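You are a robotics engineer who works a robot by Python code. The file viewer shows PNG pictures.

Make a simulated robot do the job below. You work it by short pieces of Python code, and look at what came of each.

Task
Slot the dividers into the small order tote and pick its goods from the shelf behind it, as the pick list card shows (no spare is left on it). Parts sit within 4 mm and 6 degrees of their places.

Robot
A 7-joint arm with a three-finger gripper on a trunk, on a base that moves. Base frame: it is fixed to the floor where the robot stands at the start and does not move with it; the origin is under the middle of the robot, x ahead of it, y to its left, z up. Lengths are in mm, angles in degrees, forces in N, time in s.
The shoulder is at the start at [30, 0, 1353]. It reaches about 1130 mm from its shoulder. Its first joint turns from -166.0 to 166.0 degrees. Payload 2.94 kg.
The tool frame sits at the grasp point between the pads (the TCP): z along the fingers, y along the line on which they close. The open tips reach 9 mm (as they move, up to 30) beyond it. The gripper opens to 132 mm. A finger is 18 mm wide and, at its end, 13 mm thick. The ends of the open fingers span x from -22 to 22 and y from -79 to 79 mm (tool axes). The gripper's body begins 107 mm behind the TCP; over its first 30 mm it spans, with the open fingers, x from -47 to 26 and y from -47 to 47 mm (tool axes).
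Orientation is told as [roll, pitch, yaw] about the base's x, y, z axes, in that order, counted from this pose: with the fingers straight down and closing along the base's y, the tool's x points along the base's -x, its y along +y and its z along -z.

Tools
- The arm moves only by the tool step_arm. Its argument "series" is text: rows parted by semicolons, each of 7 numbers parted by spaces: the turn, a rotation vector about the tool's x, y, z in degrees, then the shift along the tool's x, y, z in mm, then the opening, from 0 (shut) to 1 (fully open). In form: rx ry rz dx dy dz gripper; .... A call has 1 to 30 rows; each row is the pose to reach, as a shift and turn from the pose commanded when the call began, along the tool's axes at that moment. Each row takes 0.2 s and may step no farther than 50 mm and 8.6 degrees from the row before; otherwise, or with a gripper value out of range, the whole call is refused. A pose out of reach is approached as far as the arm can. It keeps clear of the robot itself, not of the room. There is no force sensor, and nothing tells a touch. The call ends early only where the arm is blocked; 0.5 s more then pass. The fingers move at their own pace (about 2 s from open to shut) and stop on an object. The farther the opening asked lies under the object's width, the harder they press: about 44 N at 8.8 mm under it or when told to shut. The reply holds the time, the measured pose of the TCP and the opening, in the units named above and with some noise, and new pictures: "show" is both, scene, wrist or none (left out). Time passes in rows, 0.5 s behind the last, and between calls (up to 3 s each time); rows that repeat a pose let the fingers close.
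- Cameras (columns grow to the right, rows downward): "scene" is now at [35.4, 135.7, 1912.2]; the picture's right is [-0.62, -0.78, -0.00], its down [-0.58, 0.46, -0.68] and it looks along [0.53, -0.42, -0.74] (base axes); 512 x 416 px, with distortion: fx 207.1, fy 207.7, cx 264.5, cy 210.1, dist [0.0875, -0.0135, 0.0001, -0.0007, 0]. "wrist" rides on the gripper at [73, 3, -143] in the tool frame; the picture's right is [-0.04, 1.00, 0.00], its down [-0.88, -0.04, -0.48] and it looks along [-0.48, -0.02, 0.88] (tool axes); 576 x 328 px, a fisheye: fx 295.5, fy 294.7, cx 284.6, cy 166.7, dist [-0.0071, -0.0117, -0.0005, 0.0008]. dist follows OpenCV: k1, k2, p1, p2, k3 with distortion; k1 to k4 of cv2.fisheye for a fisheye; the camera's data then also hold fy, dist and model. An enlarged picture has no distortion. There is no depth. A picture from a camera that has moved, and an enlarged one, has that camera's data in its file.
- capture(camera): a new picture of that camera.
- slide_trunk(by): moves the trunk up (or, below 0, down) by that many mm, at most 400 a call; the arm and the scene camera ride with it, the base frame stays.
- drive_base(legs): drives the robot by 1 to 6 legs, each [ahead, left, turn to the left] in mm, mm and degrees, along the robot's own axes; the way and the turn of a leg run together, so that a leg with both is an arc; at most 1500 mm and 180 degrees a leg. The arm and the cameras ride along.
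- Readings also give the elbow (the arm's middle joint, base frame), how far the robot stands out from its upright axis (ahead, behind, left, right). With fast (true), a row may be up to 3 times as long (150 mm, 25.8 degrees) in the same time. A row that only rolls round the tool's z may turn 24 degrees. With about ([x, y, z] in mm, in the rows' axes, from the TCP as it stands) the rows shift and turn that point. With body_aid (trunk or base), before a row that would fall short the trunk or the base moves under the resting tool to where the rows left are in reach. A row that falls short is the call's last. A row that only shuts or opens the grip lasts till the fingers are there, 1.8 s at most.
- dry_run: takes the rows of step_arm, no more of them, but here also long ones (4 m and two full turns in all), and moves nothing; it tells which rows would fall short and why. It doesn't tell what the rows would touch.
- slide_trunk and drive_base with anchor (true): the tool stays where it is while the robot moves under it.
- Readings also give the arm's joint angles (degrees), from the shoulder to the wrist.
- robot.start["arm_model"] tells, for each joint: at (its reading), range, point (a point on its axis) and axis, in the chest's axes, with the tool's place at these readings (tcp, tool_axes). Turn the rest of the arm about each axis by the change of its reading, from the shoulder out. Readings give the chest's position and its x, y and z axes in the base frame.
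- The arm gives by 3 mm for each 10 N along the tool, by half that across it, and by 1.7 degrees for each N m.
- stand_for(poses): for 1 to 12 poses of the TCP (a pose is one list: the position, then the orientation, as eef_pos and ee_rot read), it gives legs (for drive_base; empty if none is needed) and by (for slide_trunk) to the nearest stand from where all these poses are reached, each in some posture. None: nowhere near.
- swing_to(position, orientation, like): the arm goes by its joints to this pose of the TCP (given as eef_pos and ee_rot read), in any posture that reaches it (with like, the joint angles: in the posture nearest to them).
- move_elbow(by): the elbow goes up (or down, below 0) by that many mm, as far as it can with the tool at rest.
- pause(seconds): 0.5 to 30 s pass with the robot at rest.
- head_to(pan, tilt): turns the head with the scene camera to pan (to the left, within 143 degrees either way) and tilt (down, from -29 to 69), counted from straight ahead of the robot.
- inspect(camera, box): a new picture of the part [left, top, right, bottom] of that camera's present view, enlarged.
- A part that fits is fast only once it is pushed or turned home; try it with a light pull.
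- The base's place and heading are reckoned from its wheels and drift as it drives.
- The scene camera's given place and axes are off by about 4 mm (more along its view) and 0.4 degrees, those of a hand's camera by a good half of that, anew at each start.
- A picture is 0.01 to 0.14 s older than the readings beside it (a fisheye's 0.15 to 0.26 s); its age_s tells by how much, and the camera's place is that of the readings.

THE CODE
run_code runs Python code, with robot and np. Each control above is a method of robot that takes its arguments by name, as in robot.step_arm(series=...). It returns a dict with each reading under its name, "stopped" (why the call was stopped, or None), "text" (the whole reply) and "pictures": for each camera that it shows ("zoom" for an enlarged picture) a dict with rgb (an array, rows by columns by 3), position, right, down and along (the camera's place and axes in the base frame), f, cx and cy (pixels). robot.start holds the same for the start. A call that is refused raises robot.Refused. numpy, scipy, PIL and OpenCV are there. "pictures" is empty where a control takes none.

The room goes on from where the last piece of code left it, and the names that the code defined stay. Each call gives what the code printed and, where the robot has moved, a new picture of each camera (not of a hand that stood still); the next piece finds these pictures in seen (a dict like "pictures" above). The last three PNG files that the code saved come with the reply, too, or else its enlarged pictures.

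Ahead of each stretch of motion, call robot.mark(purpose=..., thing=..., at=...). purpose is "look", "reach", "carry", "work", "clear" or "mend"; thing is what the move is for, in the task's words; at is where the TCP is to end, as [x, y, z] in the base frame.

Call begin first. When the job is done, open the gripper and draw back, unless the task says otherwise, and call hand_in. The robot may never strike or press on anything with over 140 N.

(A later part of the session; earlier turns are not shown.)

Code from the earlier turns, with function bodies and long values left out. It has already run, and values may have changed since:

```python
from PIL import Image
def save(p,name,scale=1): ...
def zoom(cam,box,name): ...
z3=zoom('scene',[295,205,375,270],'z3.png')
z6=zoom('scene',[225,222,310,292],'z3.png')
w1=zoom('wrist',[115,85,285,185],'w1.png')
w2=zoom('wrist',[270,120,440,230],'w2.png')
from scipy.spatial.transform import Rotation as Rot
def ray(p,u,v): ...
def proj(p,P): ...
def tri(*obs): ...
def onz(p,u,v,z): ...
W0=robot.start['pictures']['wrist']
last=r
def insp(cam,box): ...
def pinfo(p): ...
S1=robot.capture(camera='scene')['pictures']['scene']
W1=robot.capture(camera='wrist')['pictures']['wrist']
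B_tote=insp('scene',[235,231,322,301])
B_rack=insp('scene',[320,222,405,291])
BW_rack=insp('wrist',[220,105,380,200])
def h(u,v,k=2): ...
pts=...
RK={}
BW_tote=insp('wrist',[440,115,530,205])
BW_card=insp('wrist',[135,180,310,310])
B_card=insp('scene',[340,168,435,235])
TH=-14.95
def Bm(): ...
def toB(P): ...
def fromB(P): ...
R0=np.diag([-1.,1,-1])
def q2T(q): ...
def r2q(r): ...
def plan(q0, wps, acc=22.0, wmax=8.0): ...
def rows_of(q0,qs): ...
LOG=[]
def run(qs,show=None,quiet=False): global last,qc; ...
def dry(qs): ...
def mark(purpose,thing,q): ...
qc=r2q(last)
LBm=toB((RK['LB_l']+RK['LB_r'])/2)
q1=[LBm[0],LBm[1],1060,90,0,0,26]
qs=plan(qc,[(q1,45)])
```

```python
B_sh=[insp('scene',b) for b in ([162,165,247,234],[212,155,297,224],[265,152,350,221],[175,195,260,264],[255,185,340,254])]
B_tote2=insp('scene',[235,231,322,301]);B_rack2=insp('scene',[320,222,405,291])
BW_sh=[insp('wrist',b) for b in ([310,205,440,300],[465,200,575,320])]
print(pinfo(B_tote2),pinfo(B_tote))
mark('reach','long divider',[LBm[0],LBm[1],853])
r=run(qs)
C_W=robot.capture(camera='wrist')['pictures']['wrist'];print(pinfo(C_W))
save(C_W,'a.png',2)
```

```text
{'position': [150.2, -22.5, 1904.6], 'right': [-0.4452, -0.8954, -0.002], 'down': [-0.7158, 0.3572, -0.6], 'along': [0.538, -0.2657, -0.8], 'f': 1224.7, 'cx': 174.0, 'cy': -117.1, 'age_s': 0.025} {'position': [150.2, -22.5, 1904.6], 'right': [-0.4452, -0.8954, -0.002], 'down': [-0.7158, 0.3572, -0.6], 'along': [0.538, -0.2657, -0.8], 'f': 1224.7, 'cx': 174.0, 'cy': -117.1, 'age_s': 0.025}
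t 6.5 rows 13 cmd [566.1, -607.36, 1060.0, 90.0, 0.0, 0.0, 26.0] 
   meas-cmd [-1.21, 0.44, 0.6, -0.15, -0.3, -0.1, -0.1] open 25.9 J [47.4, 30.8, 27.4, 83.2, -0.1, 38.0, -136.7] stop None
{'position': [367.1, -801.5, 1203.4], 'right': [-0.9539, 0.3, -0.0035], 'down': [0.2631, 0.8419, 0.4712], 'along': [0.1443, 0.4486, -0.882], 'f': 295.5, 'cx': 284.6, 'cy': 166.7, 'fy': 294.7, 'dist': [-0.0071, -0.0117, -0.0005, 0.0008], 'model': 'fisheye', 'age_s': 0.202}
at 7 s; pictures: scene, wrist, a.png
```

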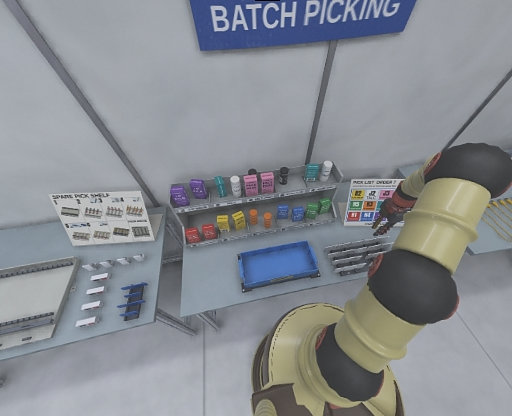

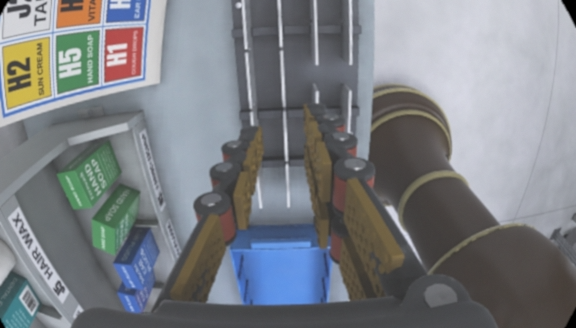

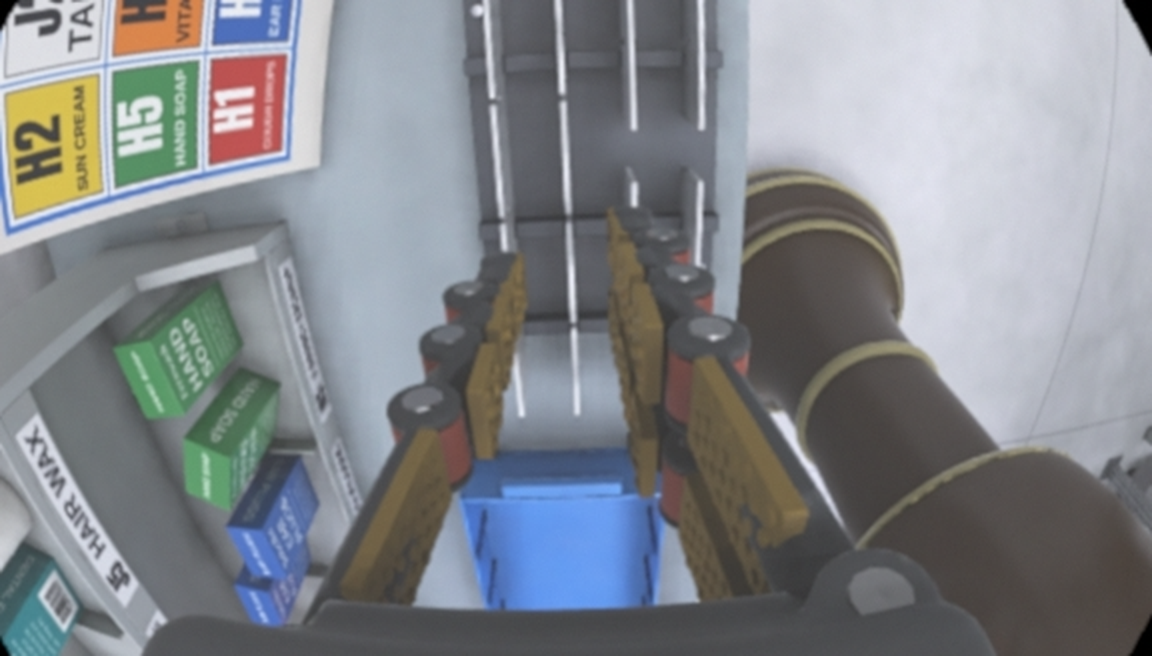

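```python
C1=insp('wrist',[220,0,370,150]);save(C1,'a.png',2)
C2=insp('wrist',[215,160,355,300]);save(C2,'b.png',2)
C_S=insp('scene',[350,180,435,249]);save(C_S,'c.png',2)
for p in (C1,C2,C_S):print(pinfo(p))
print(last['text'])
```

```text
{'position': [367.1, -801.5, 1203.4], 'right': [-0.9539, 0.3, -0.0035], 'down': [0.2631, 0.8419, 0.4712], 'along': [0.1443, 0.4486, -0.882], 'f': 953.6, 'cx': 246.9, 'cy': 629.9, 'age_s': 0.202}
{'position': [367.1, -801.5, 1203.4], 'right': [-0.9539, 0.3, -0.0035], 'down': [0.2631, 0.8419, 0.4712], 'along': [0.1443, 0.4486, -0.882], 'f': 1104.8, 'cx': 286.1, 'cy': 25.7, 'age_s': 0.202}
{'position': [154.3, -24.3, 1904.6], 'right': [-0.4451, -0.8955, -0.0019], 'down': [-0.7172, 0.3577, -0.5981], 'along': [0.5363, -0.2648, -0.8014], 'f': 1271.0, 'cx': -501.9, 'cy': 181.5, 'age_s': 0.033}
t: 6.5
eef_pos: [389.2, -732.1, 1060.6]
ee_rot: [-0.1, 0.3, 74.9]
opening: 25.9
joint angles: [47.4, 30.8, 27.4, 83.2, -0.1, 38.0, -136.7]
elbow: [245.8, -470.1, 1625.4]
joints allow a turn about the tool's z of: [300.0, -30.0]
trunk travel left (down, up): [-417.0, 123.0]
robot x, y, heading: [63.1, -176.2, -14.2]
stands out: [518.0, 291.0, 270.0, 553.0]
chest position: [67.5, -180.0, 1352.6]
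chest axes: [[0.9689, -0.2475, -0.0038], [0.2476, 0.9689, 0.0027], [0.003, -0.0036, 1.0]]
head pan, tilt: [-12.1, 53.0]
at 7 s; pictures: a.png, b.png, c.png
```

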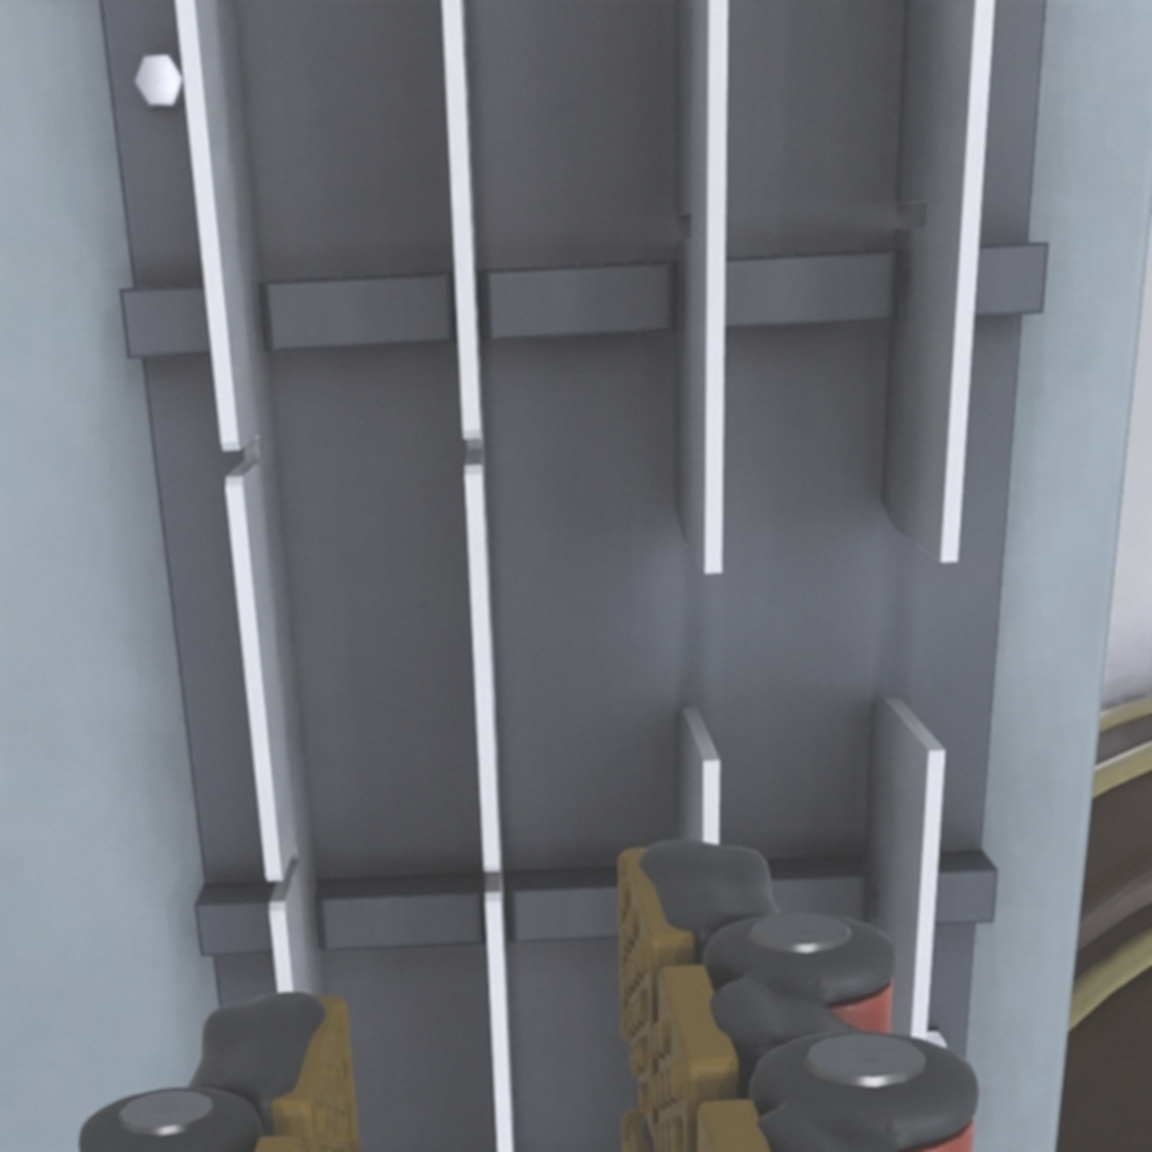

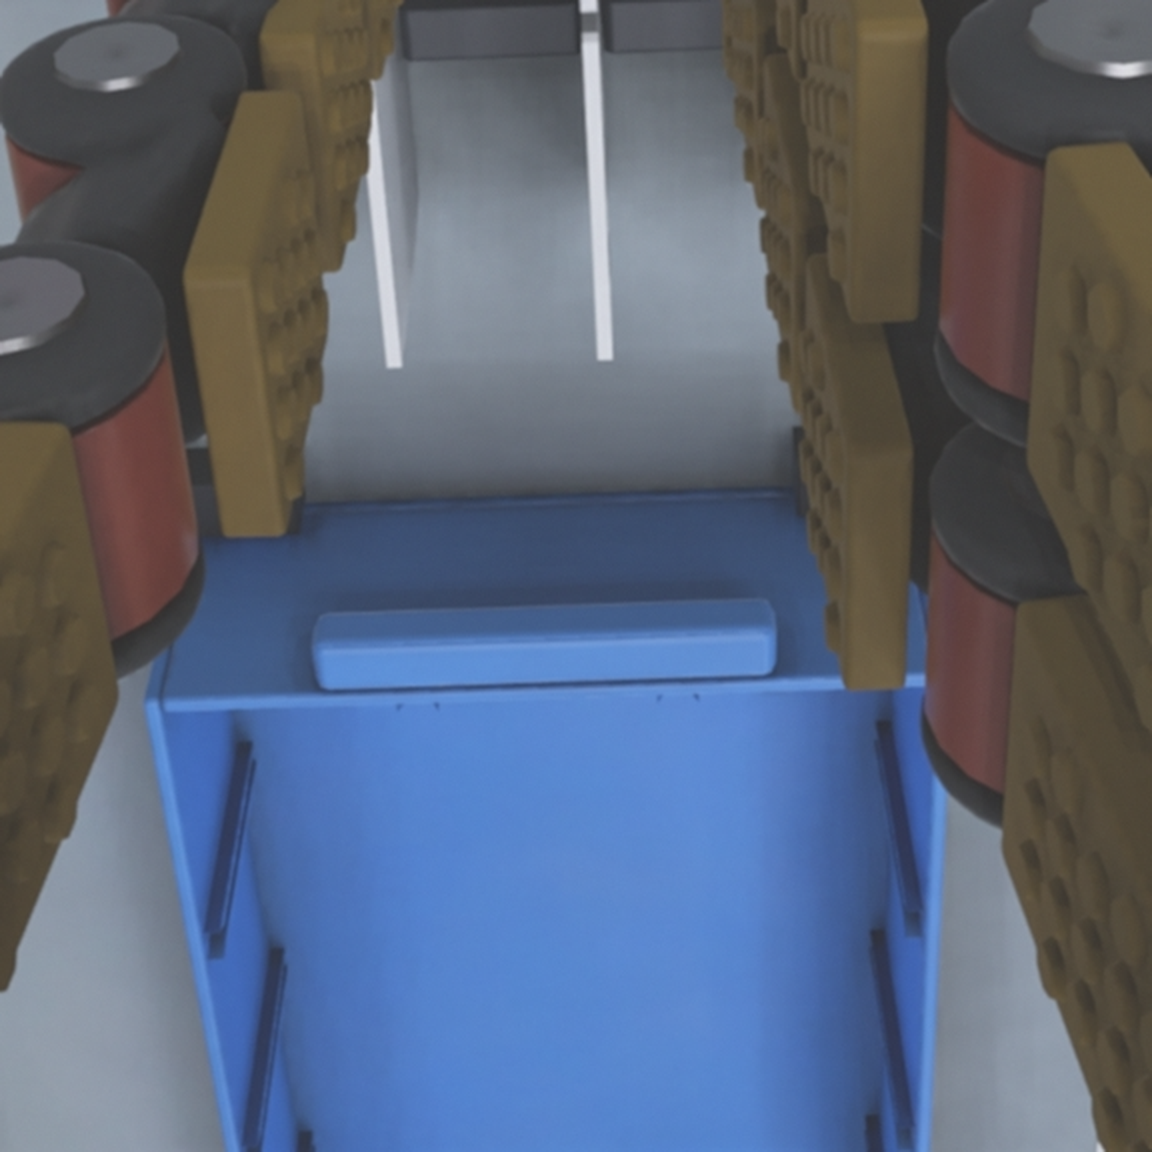

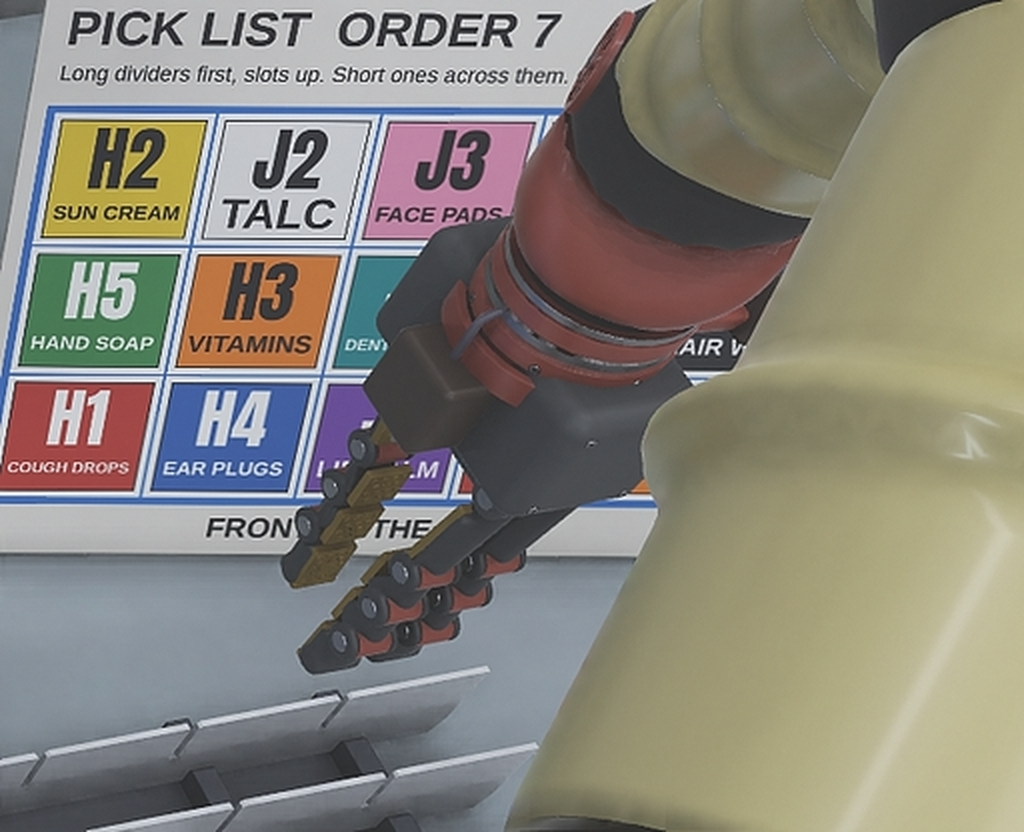

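```python
def Tread(r):
    return np.array(r['eef_pos'],float),Rot.from_euler('xyz',r['ee_rot'],degrees=True).as_matrix()@R0
def camT(p): 
    Rm=np.array([p['right'],p['down'],p['along']]).T
    U,_,Vt=np.linalg.svd(Rm);return np.array(p['position'],float),U@Vt
np.set_printoptions(precision=4,suppress=True)
for rr,p in ((robot.start,W0),(LOG[0][2],C_W)):
    t,R=Tread(rr);c,Rc=camT(p);print(R.T@(c-t));print((R.T@Rc).T)
np.set_printoptions(precision=1,suppress=True)
t,R=Tread(last)
def in_tool(p,u,v,axis,val,T=None):
    t,R=T if T is not None else Tread(last)
    o,d=ray(p,u,v);o=R.T@(o-t);d=R.T@d
    return o+d*(val-o[axis])/d[axis]
print('thumb tip',in_tool(C1,*h(347,997),0,9),'thumb pad back',in_tool(C1,*h(305,1103),0,9))
print('finger tip',in_tool(C1,*h(620,853),0,22),'pad back',in_tool(C1,*h(655,935),0,22), 'outer',in_tool(C1,*h(765,860),0,22))
print('far finger tip',in_tool(C1,*h(624,1115),0,-4))
print('knuckle1',in_tool(C1,*h(800,932),0,23),in_tool(C1,*h(893,960),0,22),'k2',in_tool(C1,*h(864,1058),0,23),in_tool(C1,*h(978,1090),0,22))
print('tri knuckle',R.T@(tri((C1,*h(800,932)),(C_S,*h(340,642)))[0]-t),tri((C1,*h(800,932)),(C_S,*h(340,642)))[1])
obsC={'LA_l':(C2,394,367),'LB_l':(C2,605,359),'S1_r':(C1,711,761),'S2_l':(C1,713,573),'S3_r':(C1,936,751),'S4_l':(C1,949,561)}
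for n,(p,u,v) in obsC.items():
    a,b=pts[n]
    X,e=tri((B_rack,*h(*a)),(BW_rack,*h(*b)),(p,*h(u,v)))
    X2,e2=tri((BW_rack,*h(*b)),(p,*h(u,v)))
    print(n,toB(RK[n]),toB(X),e,toB(X2),e2,toB(onz(p,*h(u,v),848.5)))
for q in [(452,0),(472,437),(474,465),(491,870),(494,893),(504,1150)]: print(toB(onz(C1,*h(*q),848.5)))
for q in [(590,35),(605,359)]: print(toB(onz(C2,*h(*q),848.5)))
```

```text
[  71.65      3.2499 -143.1697]
[[-0.0429  0.9991  0.0009]
 [-0.8782 -0.0373 -0.4768]
 [-0.4763 -0.0212  0.879 ]]
[  73.5076    3.0094 -142.4225]
[[-0.0412  0.9992  0.0015]
 [-0.8789 -0.0355 -0.4758]
 [-0.4753 -0.0209  0.8796]]
thumb tip [  9.  -14.1  31.4] thumb pad back [  9.  -15.9   6.2]
finger tip [22.  12.3 31.7] pad back [22.  13.9  8.1] outer [22.  25.3 27.7]
far finger tip [-4.  12.4 30.2]
knuckle1 [23.  25.2  4.5] [22.  31.9 -0.1] k2 [ 23.   25.9 -22. ] [ 22.   32.8 -25.8]
tri knuckle [ 7.  19.8 34. ] [11.4, 11.4]
LA_l [ 607.8 -418.   849. ] [ 609.3 -418.5  846.2] [1.0, 1.8, 1.0] [ 610.5 -416.   842. ] [0.6, 0.6] [ 609.3 -421.4  848.5]
LB_l [ 566.3 -418.   848.9] [ 567.5 -418.5  846.1] [1.2, 1.8, 1.1] [ 568.1 -416.3  842.3] [0.8, 0.8] [ 567.6 -421.6  848.5]
S1_r [ 524.2 -590.7  848.2] [ 525.6 -591.7  845.4] [0.9, 1.6, 0.9] [ 525.9 -590.9  842.3] [0.8, 0.8] [ 526.3 -593.3  848.5]
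S2_l [ 524.8 -623.9  848.4] [ 525.9 -625.1  846. ] [1.1, 1.7, 0.9] [ 525.9 -624.6  843. ] [1.0, 1.0] [ 526.3 -626.4  848.5]
S3_r [ 482.7 -590.8  848.5] [ 483.8 -591.8  845.7] [0.9, 1.6, 0.9] [ 483.9 -591.1  842.9] [0.8, 0.8] [ 484.9 -593.3  848.5]
S4_l [ 483.1 -623.8  848.7] [ 484.1 -625.1  846. ] [1.0, 1.8, 1.1] [ 483.9 -624.7  843.5] [1.2, 1.2] [ 484.8 -626.6  848.5]
[ 567.8 -713.2  848.5]
[ 567.8 -650.3  848.5]
[ 567.7 -645.9  848.5]
[ 567.9 -574.4  848.5]
[ 567.5 -569.9  848.5]
[ 567.9 -515.8  848.5]
[ 567.7 -493.6  848.5]
[ 567.6 -421.6  848.5]
at 7 s; pictures: none, as the robot has not moved
```

```python
q2=[567.5,-608.5,895,90,0,0,24]
r=run(plan(qc,[(q2,45)]))
D_W=robot.capture(camera='wrist')['pictures']['wrist']
D1=insp('wrist',[215,0,365,150]);save(D1,'a.png',2)
D2=insp('wrist',[215,160,355,300]);save(D2,'b.png',2)
D_S=insp('scene',[320,215,405,284]);save(D_S,'c.png',2)
np.set_printoptions(precision=4,suppress=True)
t,R=Tread(last);c,Rc=camT(D1);print(R.T@(c-t));print((R.T@Rc).T)
t,R=q2T(qc);print(R.T@(c-t));print((R.T@Rc).T)
t,R=q2T(LOG[0][0]);c,Rc=camT(C1);print(R.T@(c-t));print((R.T@Rc).T)
np.set_printoptions(precision=1,suppress=True)
```

```text
t 9.1 rows 6 cmd [567.5, -608.5, 895.0, 90.0, 0.0, 0.0, 24.0] 
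   meas-cmd [-1.13, 0.32, 2.5, 0.15, 0.1, 0.0, -0.1] open 23.9 J [47.4, 46.5, 31.1, 74.4, 0.1, 27.9, -136.9] stop None
[  73.3774    2.6811 -143.4283]
[[-0.0453  0.999  -0.0014]
 [-0.8792 -0.0405 -0.4747]
 [-0.4743 -0.0203  0.8801]]
[  73.3115    3.6225 -145.8   ]
[[-0.0427  0.9991 -0.0014]
 [-0.8785 -0.0382 -0.4762]
 [-0.4759 -0.0191  0.8793]]
[  72.3122    4.662  -143.4   ]
[[-0.0438  0.999   0.0035]
 [-0.8812 -0.037  -0.4712]
 [-0.4706 -0.0237  0.882 ]]
at 9 s; pictures: scene, wrist, a.png, b.png, c.png
```

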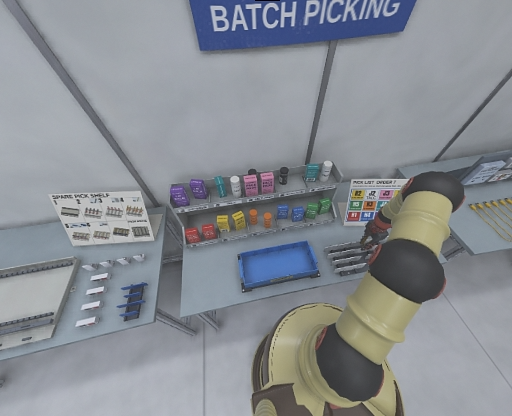

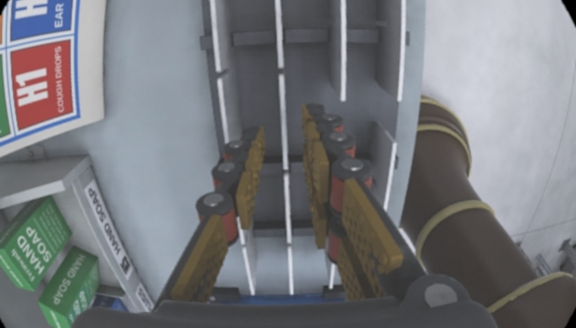

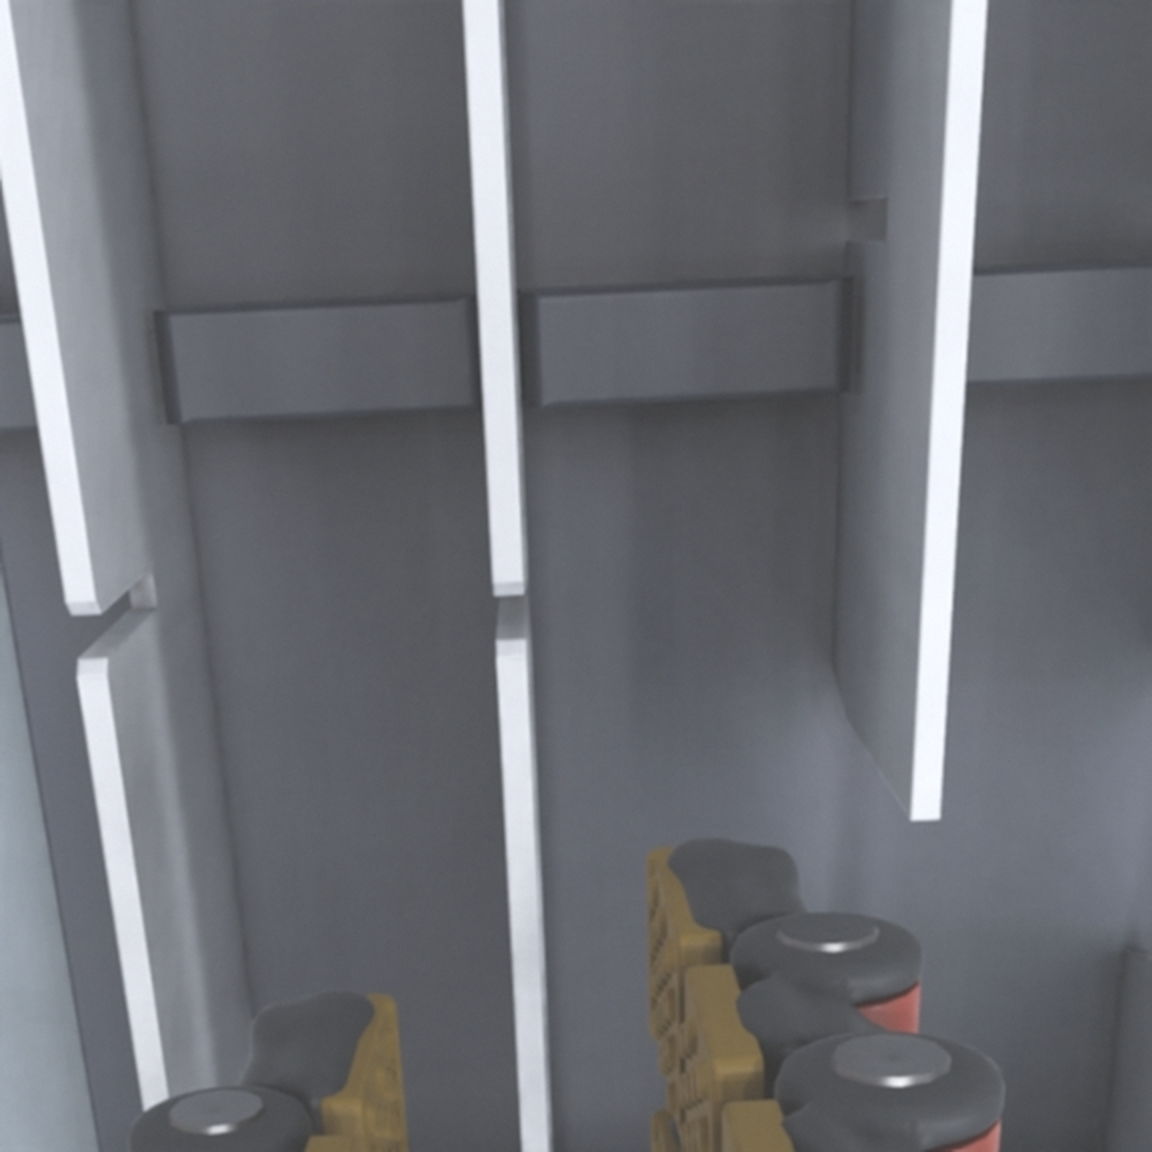

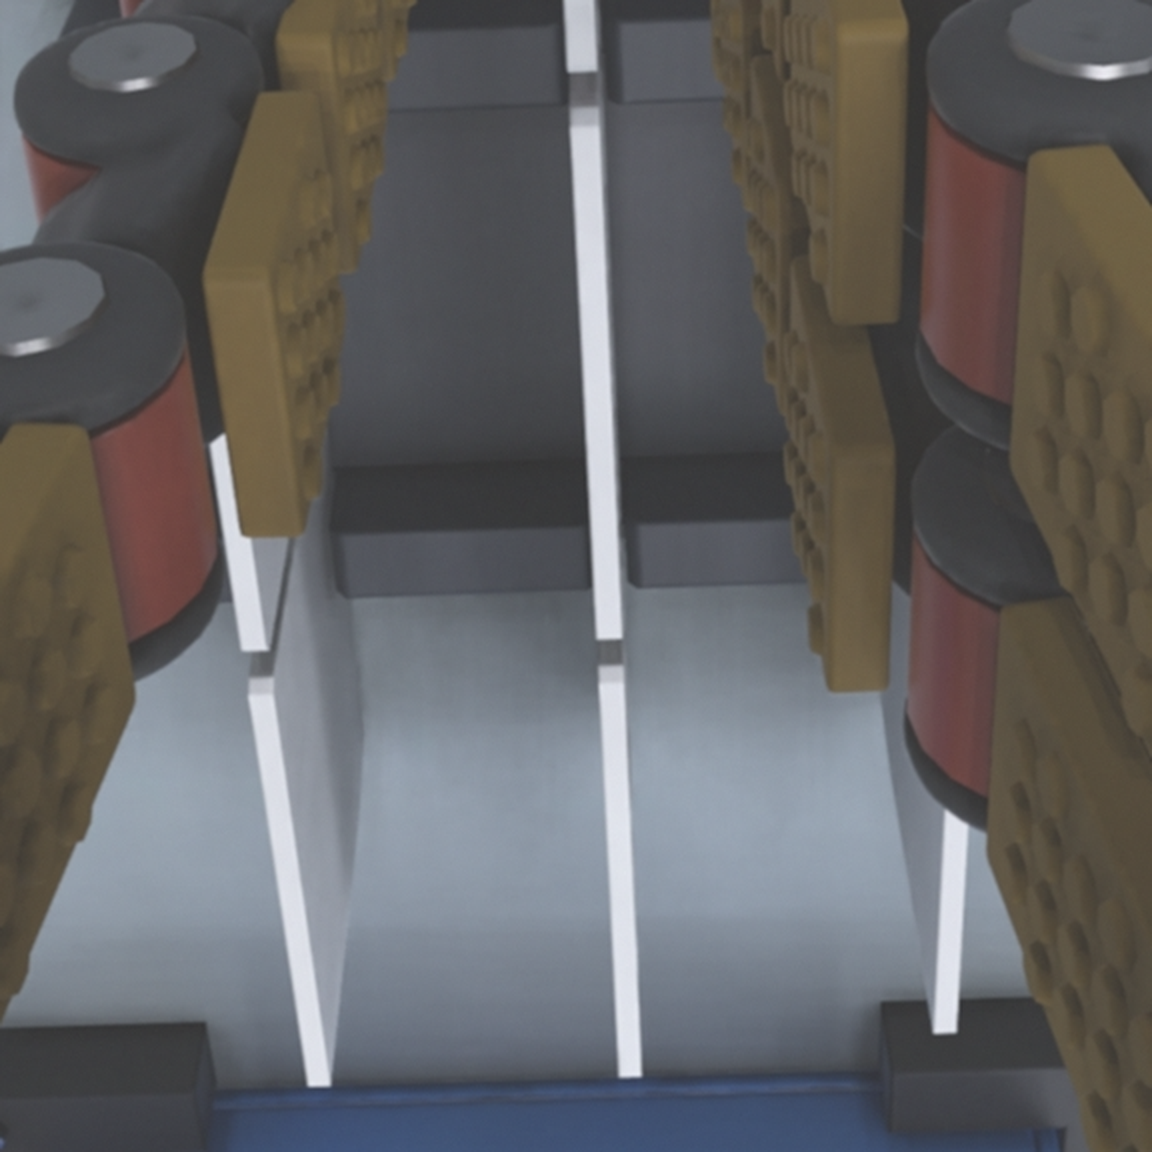

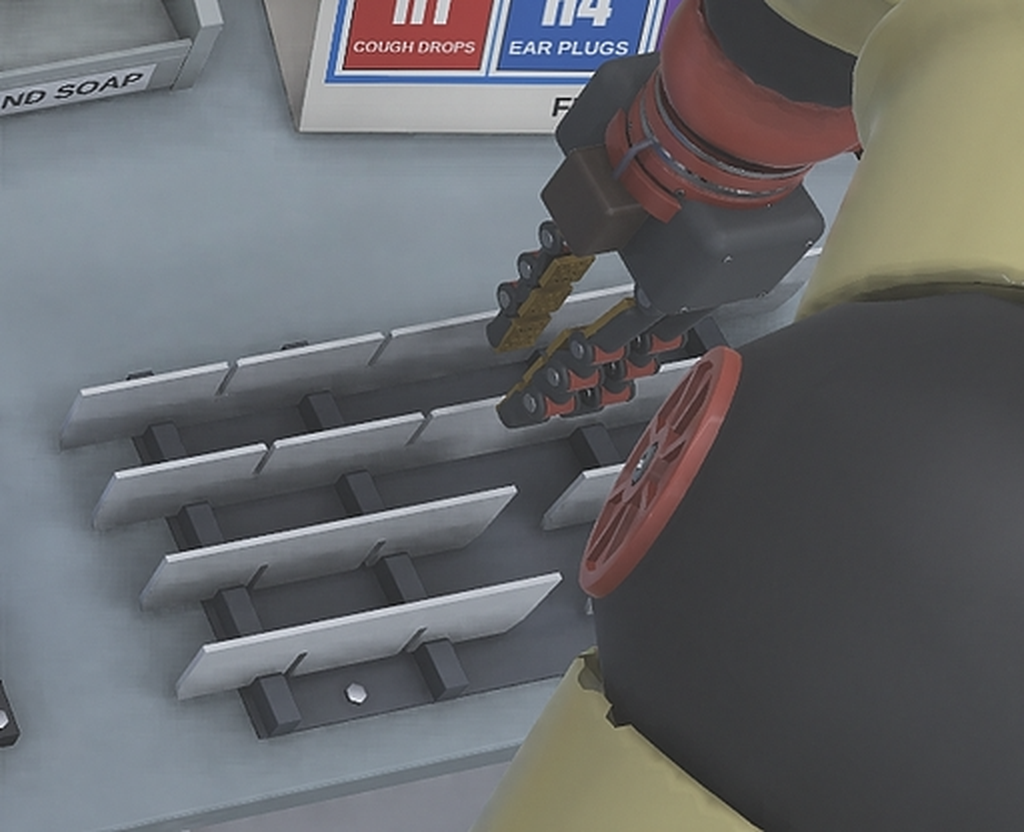

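```python
from scipy.optimize import least_squares
OBS=[]  # (name, pic, u, v, cam, session)
def ob(name,p,u,v,cam,k=2,ses=1,sig=0.7):
    uu,vv=h(u,v,k);OBS.append((name,p,uu,vv,cam,ses,sig))
for n,(a,b) in pts.items(): ob(n,B_rack,*a,'s');ob(n,BW_rack,*b,'w')
for n,(p,u,v) in obsC.items(): ob(n,p,u,v,'w')
for n,(p,u,v) in {'LA_l':(D2,319,1086),'LB_l':(D2,630,1077),'S1_l':(D2,945,1032),'S2_l':(D1,926,820),
  'LBs3':(D1,511,618),'LBs2':(D2,583,98),'LBs1':(D2,610,656),'LAs3':(D1,88,638),'LAs1':(D2,259,673)}.items(): ob(n,p,u,v,'w')
for n,(p,u,v) in {'LBs3':(C1,473,451),'LBs2':(C1,492,884),'LBs1':(C2,589,24),'LAs3':(C1,233,464)}.items(): ob(n,p,u,v,'w')
for n,(p,u,v) in {'LBs1':(BW_rack,893,686),'LBs2':(BW_rack,679,692),'LBs3':(BW_rack,467,699),'LAs1':(BW_rack,886,786),'LAs3':(BW_rack,471,798)}.items(): ob(n,p,u,v,'w',sig=1.0)
for n,(p,u,v) in {'LBs1':(B_rack,269,358),'LBs2':(B_rack,426,328),'LBs3':(B_rack,580,298),'LAs1':(B_rack,232,278),'LAs3':(B_rack,538,219)}.items(): ob(n,p,u,v,'s',sig=1.0)
for n,(u,v) in {'LA_l':(81,392),'LB_l':(116,474),'S1_l':(166,557),'S1_r':(516,489),'S3_l':(205,648),'S3_r':(561,576),'bolt':(356,693)}.items(): ob(n,D_S,u,v,'s')
# session 0
for n,(a,b) in {'bolt':((227,292),(441,238)),'LA_l':((79,179),(512,432)),'LA_r':((388,62),(61,349)),'LB_l':((102,210),(521,390)),'S1_l':((131,243),(523,345)),'S1_r':((277,185),(319,307)),'S3_l':((156,280),(532,298)),'S3_r':((303,218),(323,257))}.items():
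    ob(n,z3,*a,'s',k=1,ses=0,sig=1.2);ob(n,w1,*b,'w',k=1,ses=0,sig=1.2)
for n,(u,v) in {'T_BL':(60,265),'T_BR':(848,118),'T_FR':(971,452),'T_FL':(111,627),'b_FL':(102,692),'b_FR':(978,511),'b_BL':(46,292)}.items(): ob(n,B_tote,u,v,'s')
ob('T_FL',BW_tote,913,409,'w');ob('b_FL',BW_tote,827,327,'w');ob('T_BR',C2,146,702,'w',sig=1.5)
for n,(a,b) in {'T_BR':((392,48),(62,375)),'T_FR':((477,178),(112,199)),'T_BL':((43,177),(476,444)),'b_FR':((485,209),(99,159))}.items():
    ob(n,z6,*a,'s',k=1,ses=0,sig=1.2);ob(n,w2,*b,'w',k=1,ses=0,sig=1.2)
ob('T_FL',z6,103,332,'s',k=1,ses=0,sig=1.2);ob('b_FL',z6,101,370,'s',k=1,ses=0,sig=1.2);ob('b_BL',z6,37,198,'s',k=1,ses=0,sig=1.2)
CAL={'w':np.zeros(6),'s':np.zeros(6),'ses':np.zeros(3)}
def vkey(p): return tuple(np.round(p['position'],2))+(p['age_s'],)
def corr(p,cam,ses=1,m=None,se=None,nz=None):
    m=CAL[cam] if m is None else m
    c,Rc=camT(p)
    c=c+Rc@m[3:];Rc=Rc@Rot.from_rotvec(m[:3],degrees=True).as_matrix()
    if nz is not None:
        c=c+nz[3:];Rc=Rot.from_rotvec(nz[:3],degrees=True).as_matrix()@Rc
    if ses==0:
        se=CAL['ses'] if se is None else se
        Z=Rot.from_euler('z',se[2],degrees=True).as_matrix();c=Z@c+np.array([se[0],se[1],0]);Rc=Z@Rc
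    q=dict(p);q.update(position=c,right=Rc[:,0],down=Rc[:,1],along=Rc[:,2]);return q
def BA(nzr=0.08,nzt=0.5,verbose=True):
    global PT,NZ
    names=sorted({o[0] for o in OBS if sum(1 for x in OBS if x[0]==o[0])>1});O=[o for o in OBS if o[0] in names]
    views=sorted({vkey(o[1]) for o in O})
    X0=np.array([tri(*[(o[1],o[2],o[3]) for o in O if o[0]==n])[0] for n in names])
    groups={}
    for o in O: groups.setdefault(id(o[1]),[]).append(o)
    def res(x,rep=False):
        mw,ms,se=x[:6],x[6:12],x[12:15];nz=x[15:15+6*len(views)].reshape(-1,6);X=x[15+6*len(views):].reshape(-1,3)
        out=[mw[:3]/0.2,mw[3:]/2,ms[:3]/0.3,ms[3:]/np.array([3,3,6]),se/np.array([6,6,.6]),(nz/np.array([nzr]*3+[nzt]*3)).ravel()]
        for g in groups.values():
            p=g[0][1];cam=g[0][4]
            q=corr(p,cam,g[0][5],mw if cam=='w' else ms,se,nz[views.index(vkey(p))])
            e=proj(q,X[[names.index(o[0]) for o in g]])-np.array([[o[2],o[3]] for o in g])
            if rep:
                for o,ee in zip(g,e):
                    if np.abs(ee).max()>2*o[6]: print('  big',o[0],o[4],o[5],vkey(p)[:3],ee)
            out.append((e/np.array([[o[6]] for o in g])).ravel())
        return np.concatenate(out)
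    s=least_squares(res,np.r_[np.zeros(15+6*len(views)),X0.ravel()],loss='soft_l1',f_scale=2,x_scale='jac')
    x=s.x;CAL.update(w=x[:6],s=x[6:12],ses=x[12:15]);PT=dict(zip(names,x[15+6*len(views):].reshape(-1,3)))
    NZ=dict(zip(views,x[15:15+6*len(views)].reshape(-1,6)))
    cov=np.linalg.inv(s.jac.T@s.jac);sd=np.sqrt(np.diag(cov))
    print('cost',round(s.cost,1),'n',len(s.fun)-len(x));res(x,True)
    print('w',np.round(x[:6],2).tolist(),np.round(sd[:6],2).tolist());print('s',np.round(x[6:12],2).tolist(),np.round(sd[6:12],2).tolist());print('ses',np.round(x[12:15],2).tolist())
    if verbose:
        for v in views: print(v[:3],np.round(NZ[v],2).tolist())
        for i,n in enumerate(names): print(n,toB(PT[n]),sd[15+6*len(views)+3*i:][:3])
BA()
print('thumb tip',in_tool(D1,*h(397,997),0,9),'finger tip',in_tool(D1,*h(648,853),0,22))
```

```text
cost 16.4 n 123
w [-0.04, -0.06, 0.05, -0.25, 0.39, 0.43] [0.12, 0.12, 0.15, 1.25, 1.41, 1.78]
s [-0.0, -0.07, 0.02, -0.3, 0.22, -1.97] [0.14, 0.14, 0.16, 2.49, 2.58, 3.24]
ses [1.63, -1.36, -0.26]
(np.float64(35.4), np.float64(135.7), np.float64(1912.2)) [-0.0, 0.0, 0.02, 0.03, -0.05, -0.04]
(np.float64(40.5), np.float64(-671.9), np.float64(1488.4)) [-0.04, 0.01, 0.01, 0.03, -0.06, -0.1]
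(np.float64(101.3), np.float64(-486.8), np.float64(1488.0)) [0.02, -0.0, -0.02, -0.02, 0.04, 0.07]
(np.float64(150.2), np.float64(-22.5), np.float64(1904.6)) [0.0, -0.01, -0.04, -0.03, 0.03, 0.07]
(np.float64(154.9), np.float64(-25.2), np.float64(1904.6)) [0.0, 0.01, 0.02, -0.02, 0.02, -0.02]
(np.float64(367.1), np.float64(-801.5), np.float64(1203.4)) [0.0, 0.03, 0.01, -0.2, 0.01, 0.02]
(np.float64(368.9), np.float64(-804.2), np.float64(1040.8)) [0.01, -0.02, -0.01, 0.21, 0.01, -0.01]
LA_l [ 610.1 -418.5  845.3] [1.  1.1 2.3]
LA_r [ 609.9 -799.2  844.2] [1.4 1.7 2.9]
LAs1 [ 609.8 -493.3  845.3] [1.1 1.1 2.3]
LAs3 [ 609.9 -646.9  844.5] [1.1 1.1 2.6]
LB_l [ 568.1 -418.6  845.4] [1.  1.  2.2]
LB_r [ 567.5 -798.8  844.6] [1.4 1.6 3. ]
LBs1 [ 568.1 -493.3  844.6] [1.  1.1 2.3]
LBs2 [ 568.1 -570.   845.2] [1.  1.1 2.3]
LBs3 [ 568.  -647.   844.3] [1.  1.  2.6]
S1_l [ 526.2 -425.2  845. ] [1.  1.  2.2]
S1_r [ 526.1 -591.7  844.8] [1.  1.  2.3]
S2_l [ 526.2 -625.2  845.2] [1.  1.  2.3]
S2_r [ 526.2 -792.5  843.3] [1.3 1.5 2.9]
S3_l [ 483.9 -425.3  845.3] [1.  1.  2.4]
S3_r [ 484.2 -591.8  844.7] [0.9 1.  2.3]
S4_l [ 484.3 -625.3  845.3] [1.  1.  2.3]
S4_r [ 483.9 -791.9  844.1] [1.3 1.5 2.9]
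T_BL [669.   53.5 848.5] [2.5 1.9 3.6]
T_BR [ 670.7 -333.5  847.5] [1.3 1.3 2.4]
T_FL [497.3  53.8 849. ] [1.8 1.8 2.9]
T_FR [ 497.7 -332.7  848.9] [1.3 1.3 3.2]
b_BL [678.2  63.3 803.6] [5.1 2.3 9.8]
b_FL [486.8  63.5 799.7] [1.9 1.9 3. ]
b_FR [ 487.  -343.1  798.4] [1.3 1.4 3.4]
bolt [ 469.4 -508.7  786.5] [1.  1.1 2.5]
thumb tip [  9.  -13.1  30.5] finger tip [22.  11.2 30.5]
at 9 s; pictures: none, as the robot has not moved
```

```python
for q in [(480,0),(510,585),(512,660),(538,1150)]: print(in_tool(D1,*h(*q),2,52.5))
for q in [(583,130),(608,635),(630,1077)]: print(in_tool(D2,*h(*q),2,52.5))
# divider height: lower edge in the front view
def on_u(p,cam,u,v,U):
    o,d=ray(corr(p,cam),*h(u,v));o=toB(o);d=toB(d);return o+d*(U-o[0])/d[0]
print('S3 bottom',on_u(BW_rack,'w',1060,399,482.5),on_u(BW_rack,'w',1075,410,482.5),on_u(BW_rack,'w',625,411,482.5),on_u(BW_rack,'w',612,422,482.5),'slot top',on_u(BW_rack,'w',769,436,482.5),on_u(BW_rack,'w',931,431,482.5))
print('tote floor',on_u(B_tote,'s',300,291,667),on_u(B_tote,'s',600,224,667.5),'ribs',[on_u(B_tote,'s',*q,663) for q in [(229,248),(385,219),(541,188),(696,158),(231,300),(384,270),(535,241),(684,213)]])
q3=[568.4,-609.0,850,90,0,0,24]
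qs=list(plan(qc,[(q3,22)]));qs.append(np.array([*q3[:6],0]))
r=run(qs)
E1=insp('wrist',[215,0,365,150]);save(E1,'a.png',2)
E2=insp('wrist',[215,160,355,300]);save(E2,'b.png',2)
```

```text
[90.7 -0.8 52.5]
[42.8 -0.7 52.5]
[35.7 -0.9 52.5]
[-18.1  -0.7  52.5]
[-41.4  -1.2  52.5]
[-110.2   -1.2   52.5]
[-188.9   -1.2   52.5]
S3 bottom [ 482.5 -427.4  788.9] [ 482.5 -425.   800.3] [ 482.5 -585.3  785.6] [ 482.5 -590.8  796.2] slot top [ 482.5 -536.7  815. ] [ 482.5 -479.7  815.6]
tote floor [667.  -59.1 774.8] [ 667.5 -212.5  785.6] ribs [array([663. , -25.6, 845.1]), array([ 663. , -100.8,  845.1]), array([ 663. , -177.1,  847.1]), array([ 663. , -253.9,  848.3]), array([663. , -24.1, 788.1]), array([ 663. , -100.8,  789.4]), array([ 663. , -177.6,  789.9]), array([ 663. , -254.4,  789.8])]
t 11.1 rows 4 cmd [568.4, -609.0, 850.0, 90.0, 0.0, 0.0, 0.0] 
   meas-cmd [-1.66, 0.2, 1.6, 0.05, 0.2, 0.2, 2.8] open 2.8 J [47.4, 52.0, 31.2, 70.5, 0.0, 26.4, -136.8] stop None
at 11 s; pictures: scene, wrist, a.png, b.png
```

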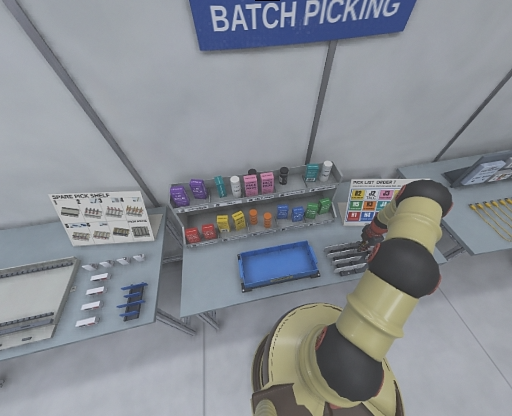

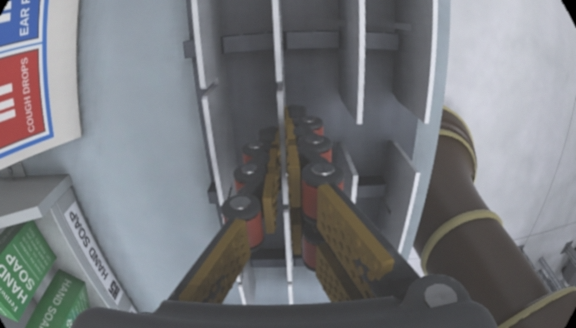

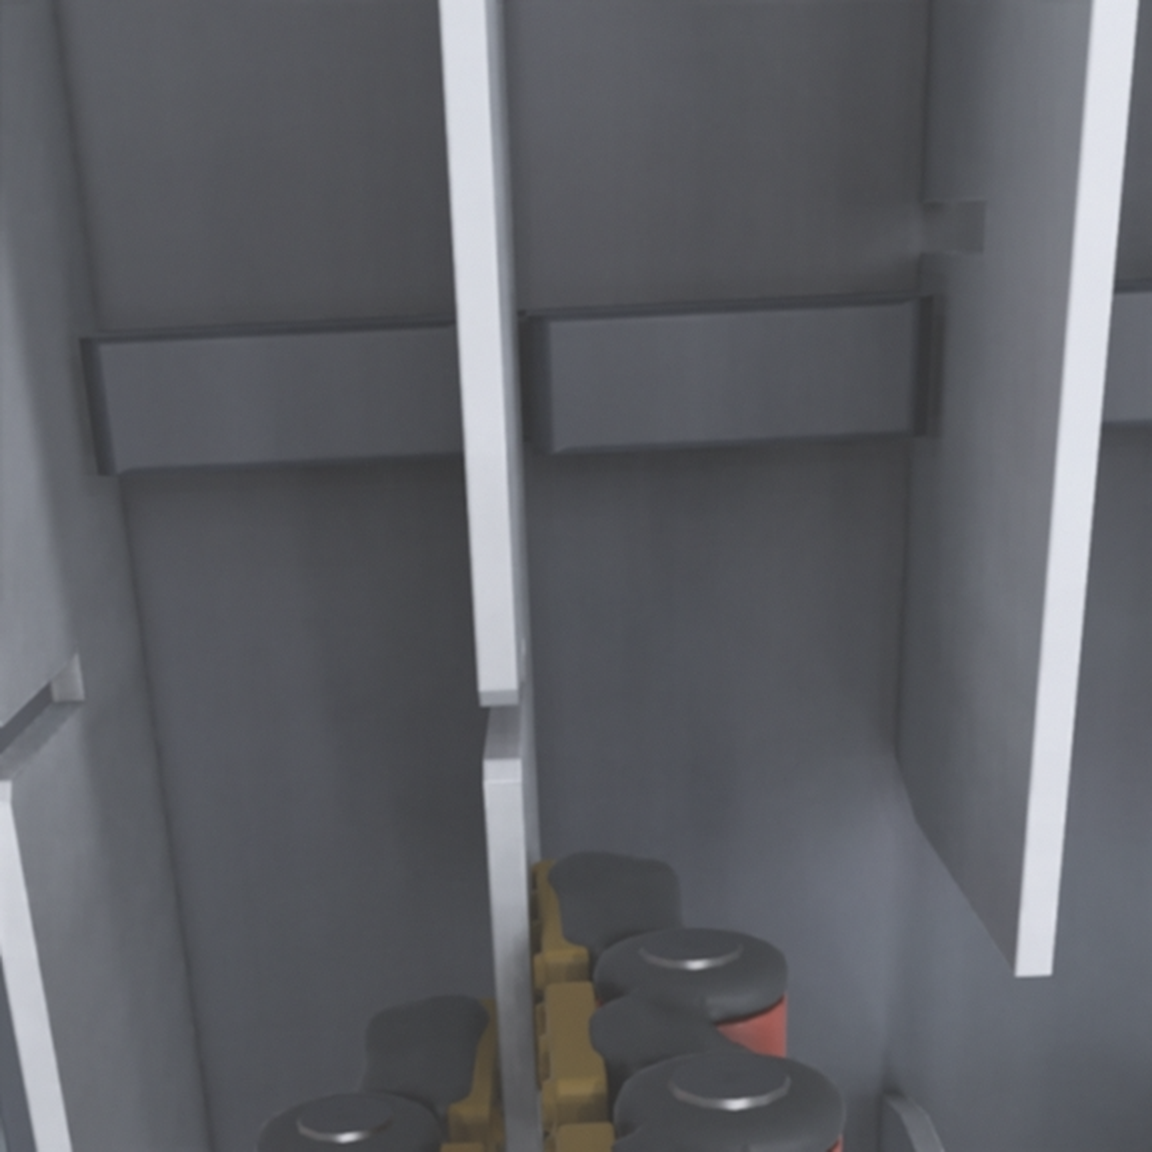

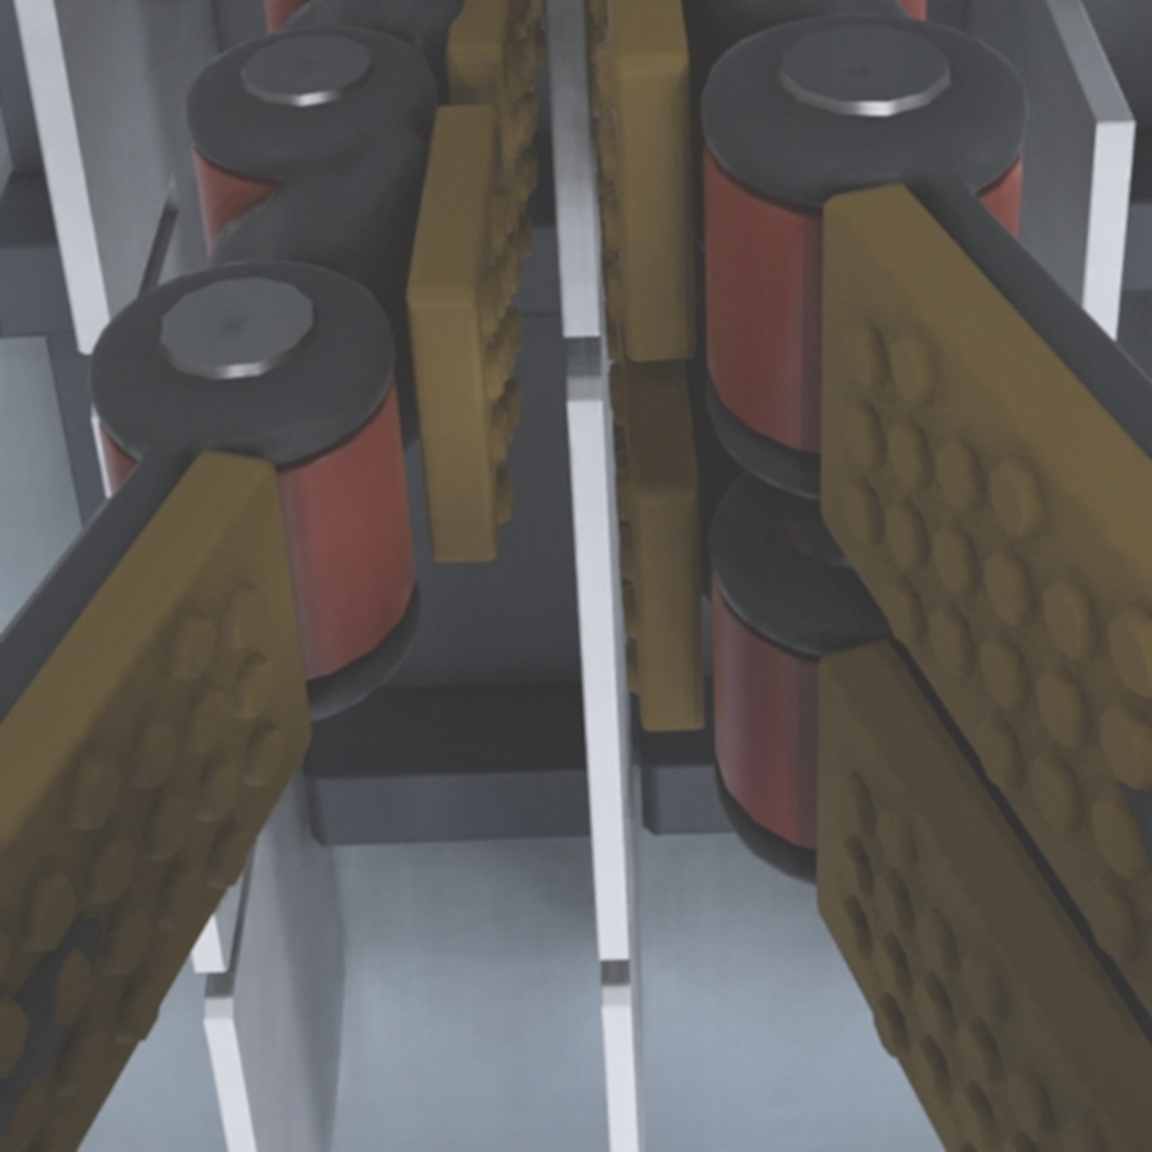

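```python
def onZ(p,cam,u,v,z,k=2): return toB(onz(corr(p,cam),*h(u,v,k),z))
for q in [(400,706),(437,705),(660,698),(697,697)]: print(onZ(C2,'w',*q,845))
q4=[556.5,-140.0,926,90,0,0,0]
mark('carry','long divider',[556.5,-140,853])
qs=plan(qc,[([*qc[:2],885,90,0,0,0],25,0),([*qc[:2],955,90,0,0,0],45,35),([558,-190,950,90,0,0,0],45,60),(q4,30)])
print(len(qs),dry(qs))
r=run(qs)
F_W=robot.capture(camera='wrist')['pictures']['wrist']
F1=insp('wrist',[170,0,400,130]);save(F1,'a.png',2)
F2=insp('wrist',[245,225,335,310]);save(F2,'b.png',2)
F_S=insp('scene',[235,226,322,296]);save(F_S,'c.png',2)
```

```text
[ 616.8 -327.4  845. ]
[ 608.7 -327.3  845. ]
[ 560.  -327.4  845. ]
[ 551.9 -327.4  845. ]
15 every row is in reach
t 15.3 rows 15 cmd [556.5, -140.0, 926.0, 90.0, 0.0, 0.0, 0.0] 
   meas-cmd [-2.3, 1.07, 0.9, 0.05, -0.0, 0.1, 2.8] open 2.8 J [-1.1, 23.4, 45.4, 102.9, 0.3, 8.2, -88.6] stop None
at 15 s; pictures: scene, wrist, a.png, b.png, c.png
```

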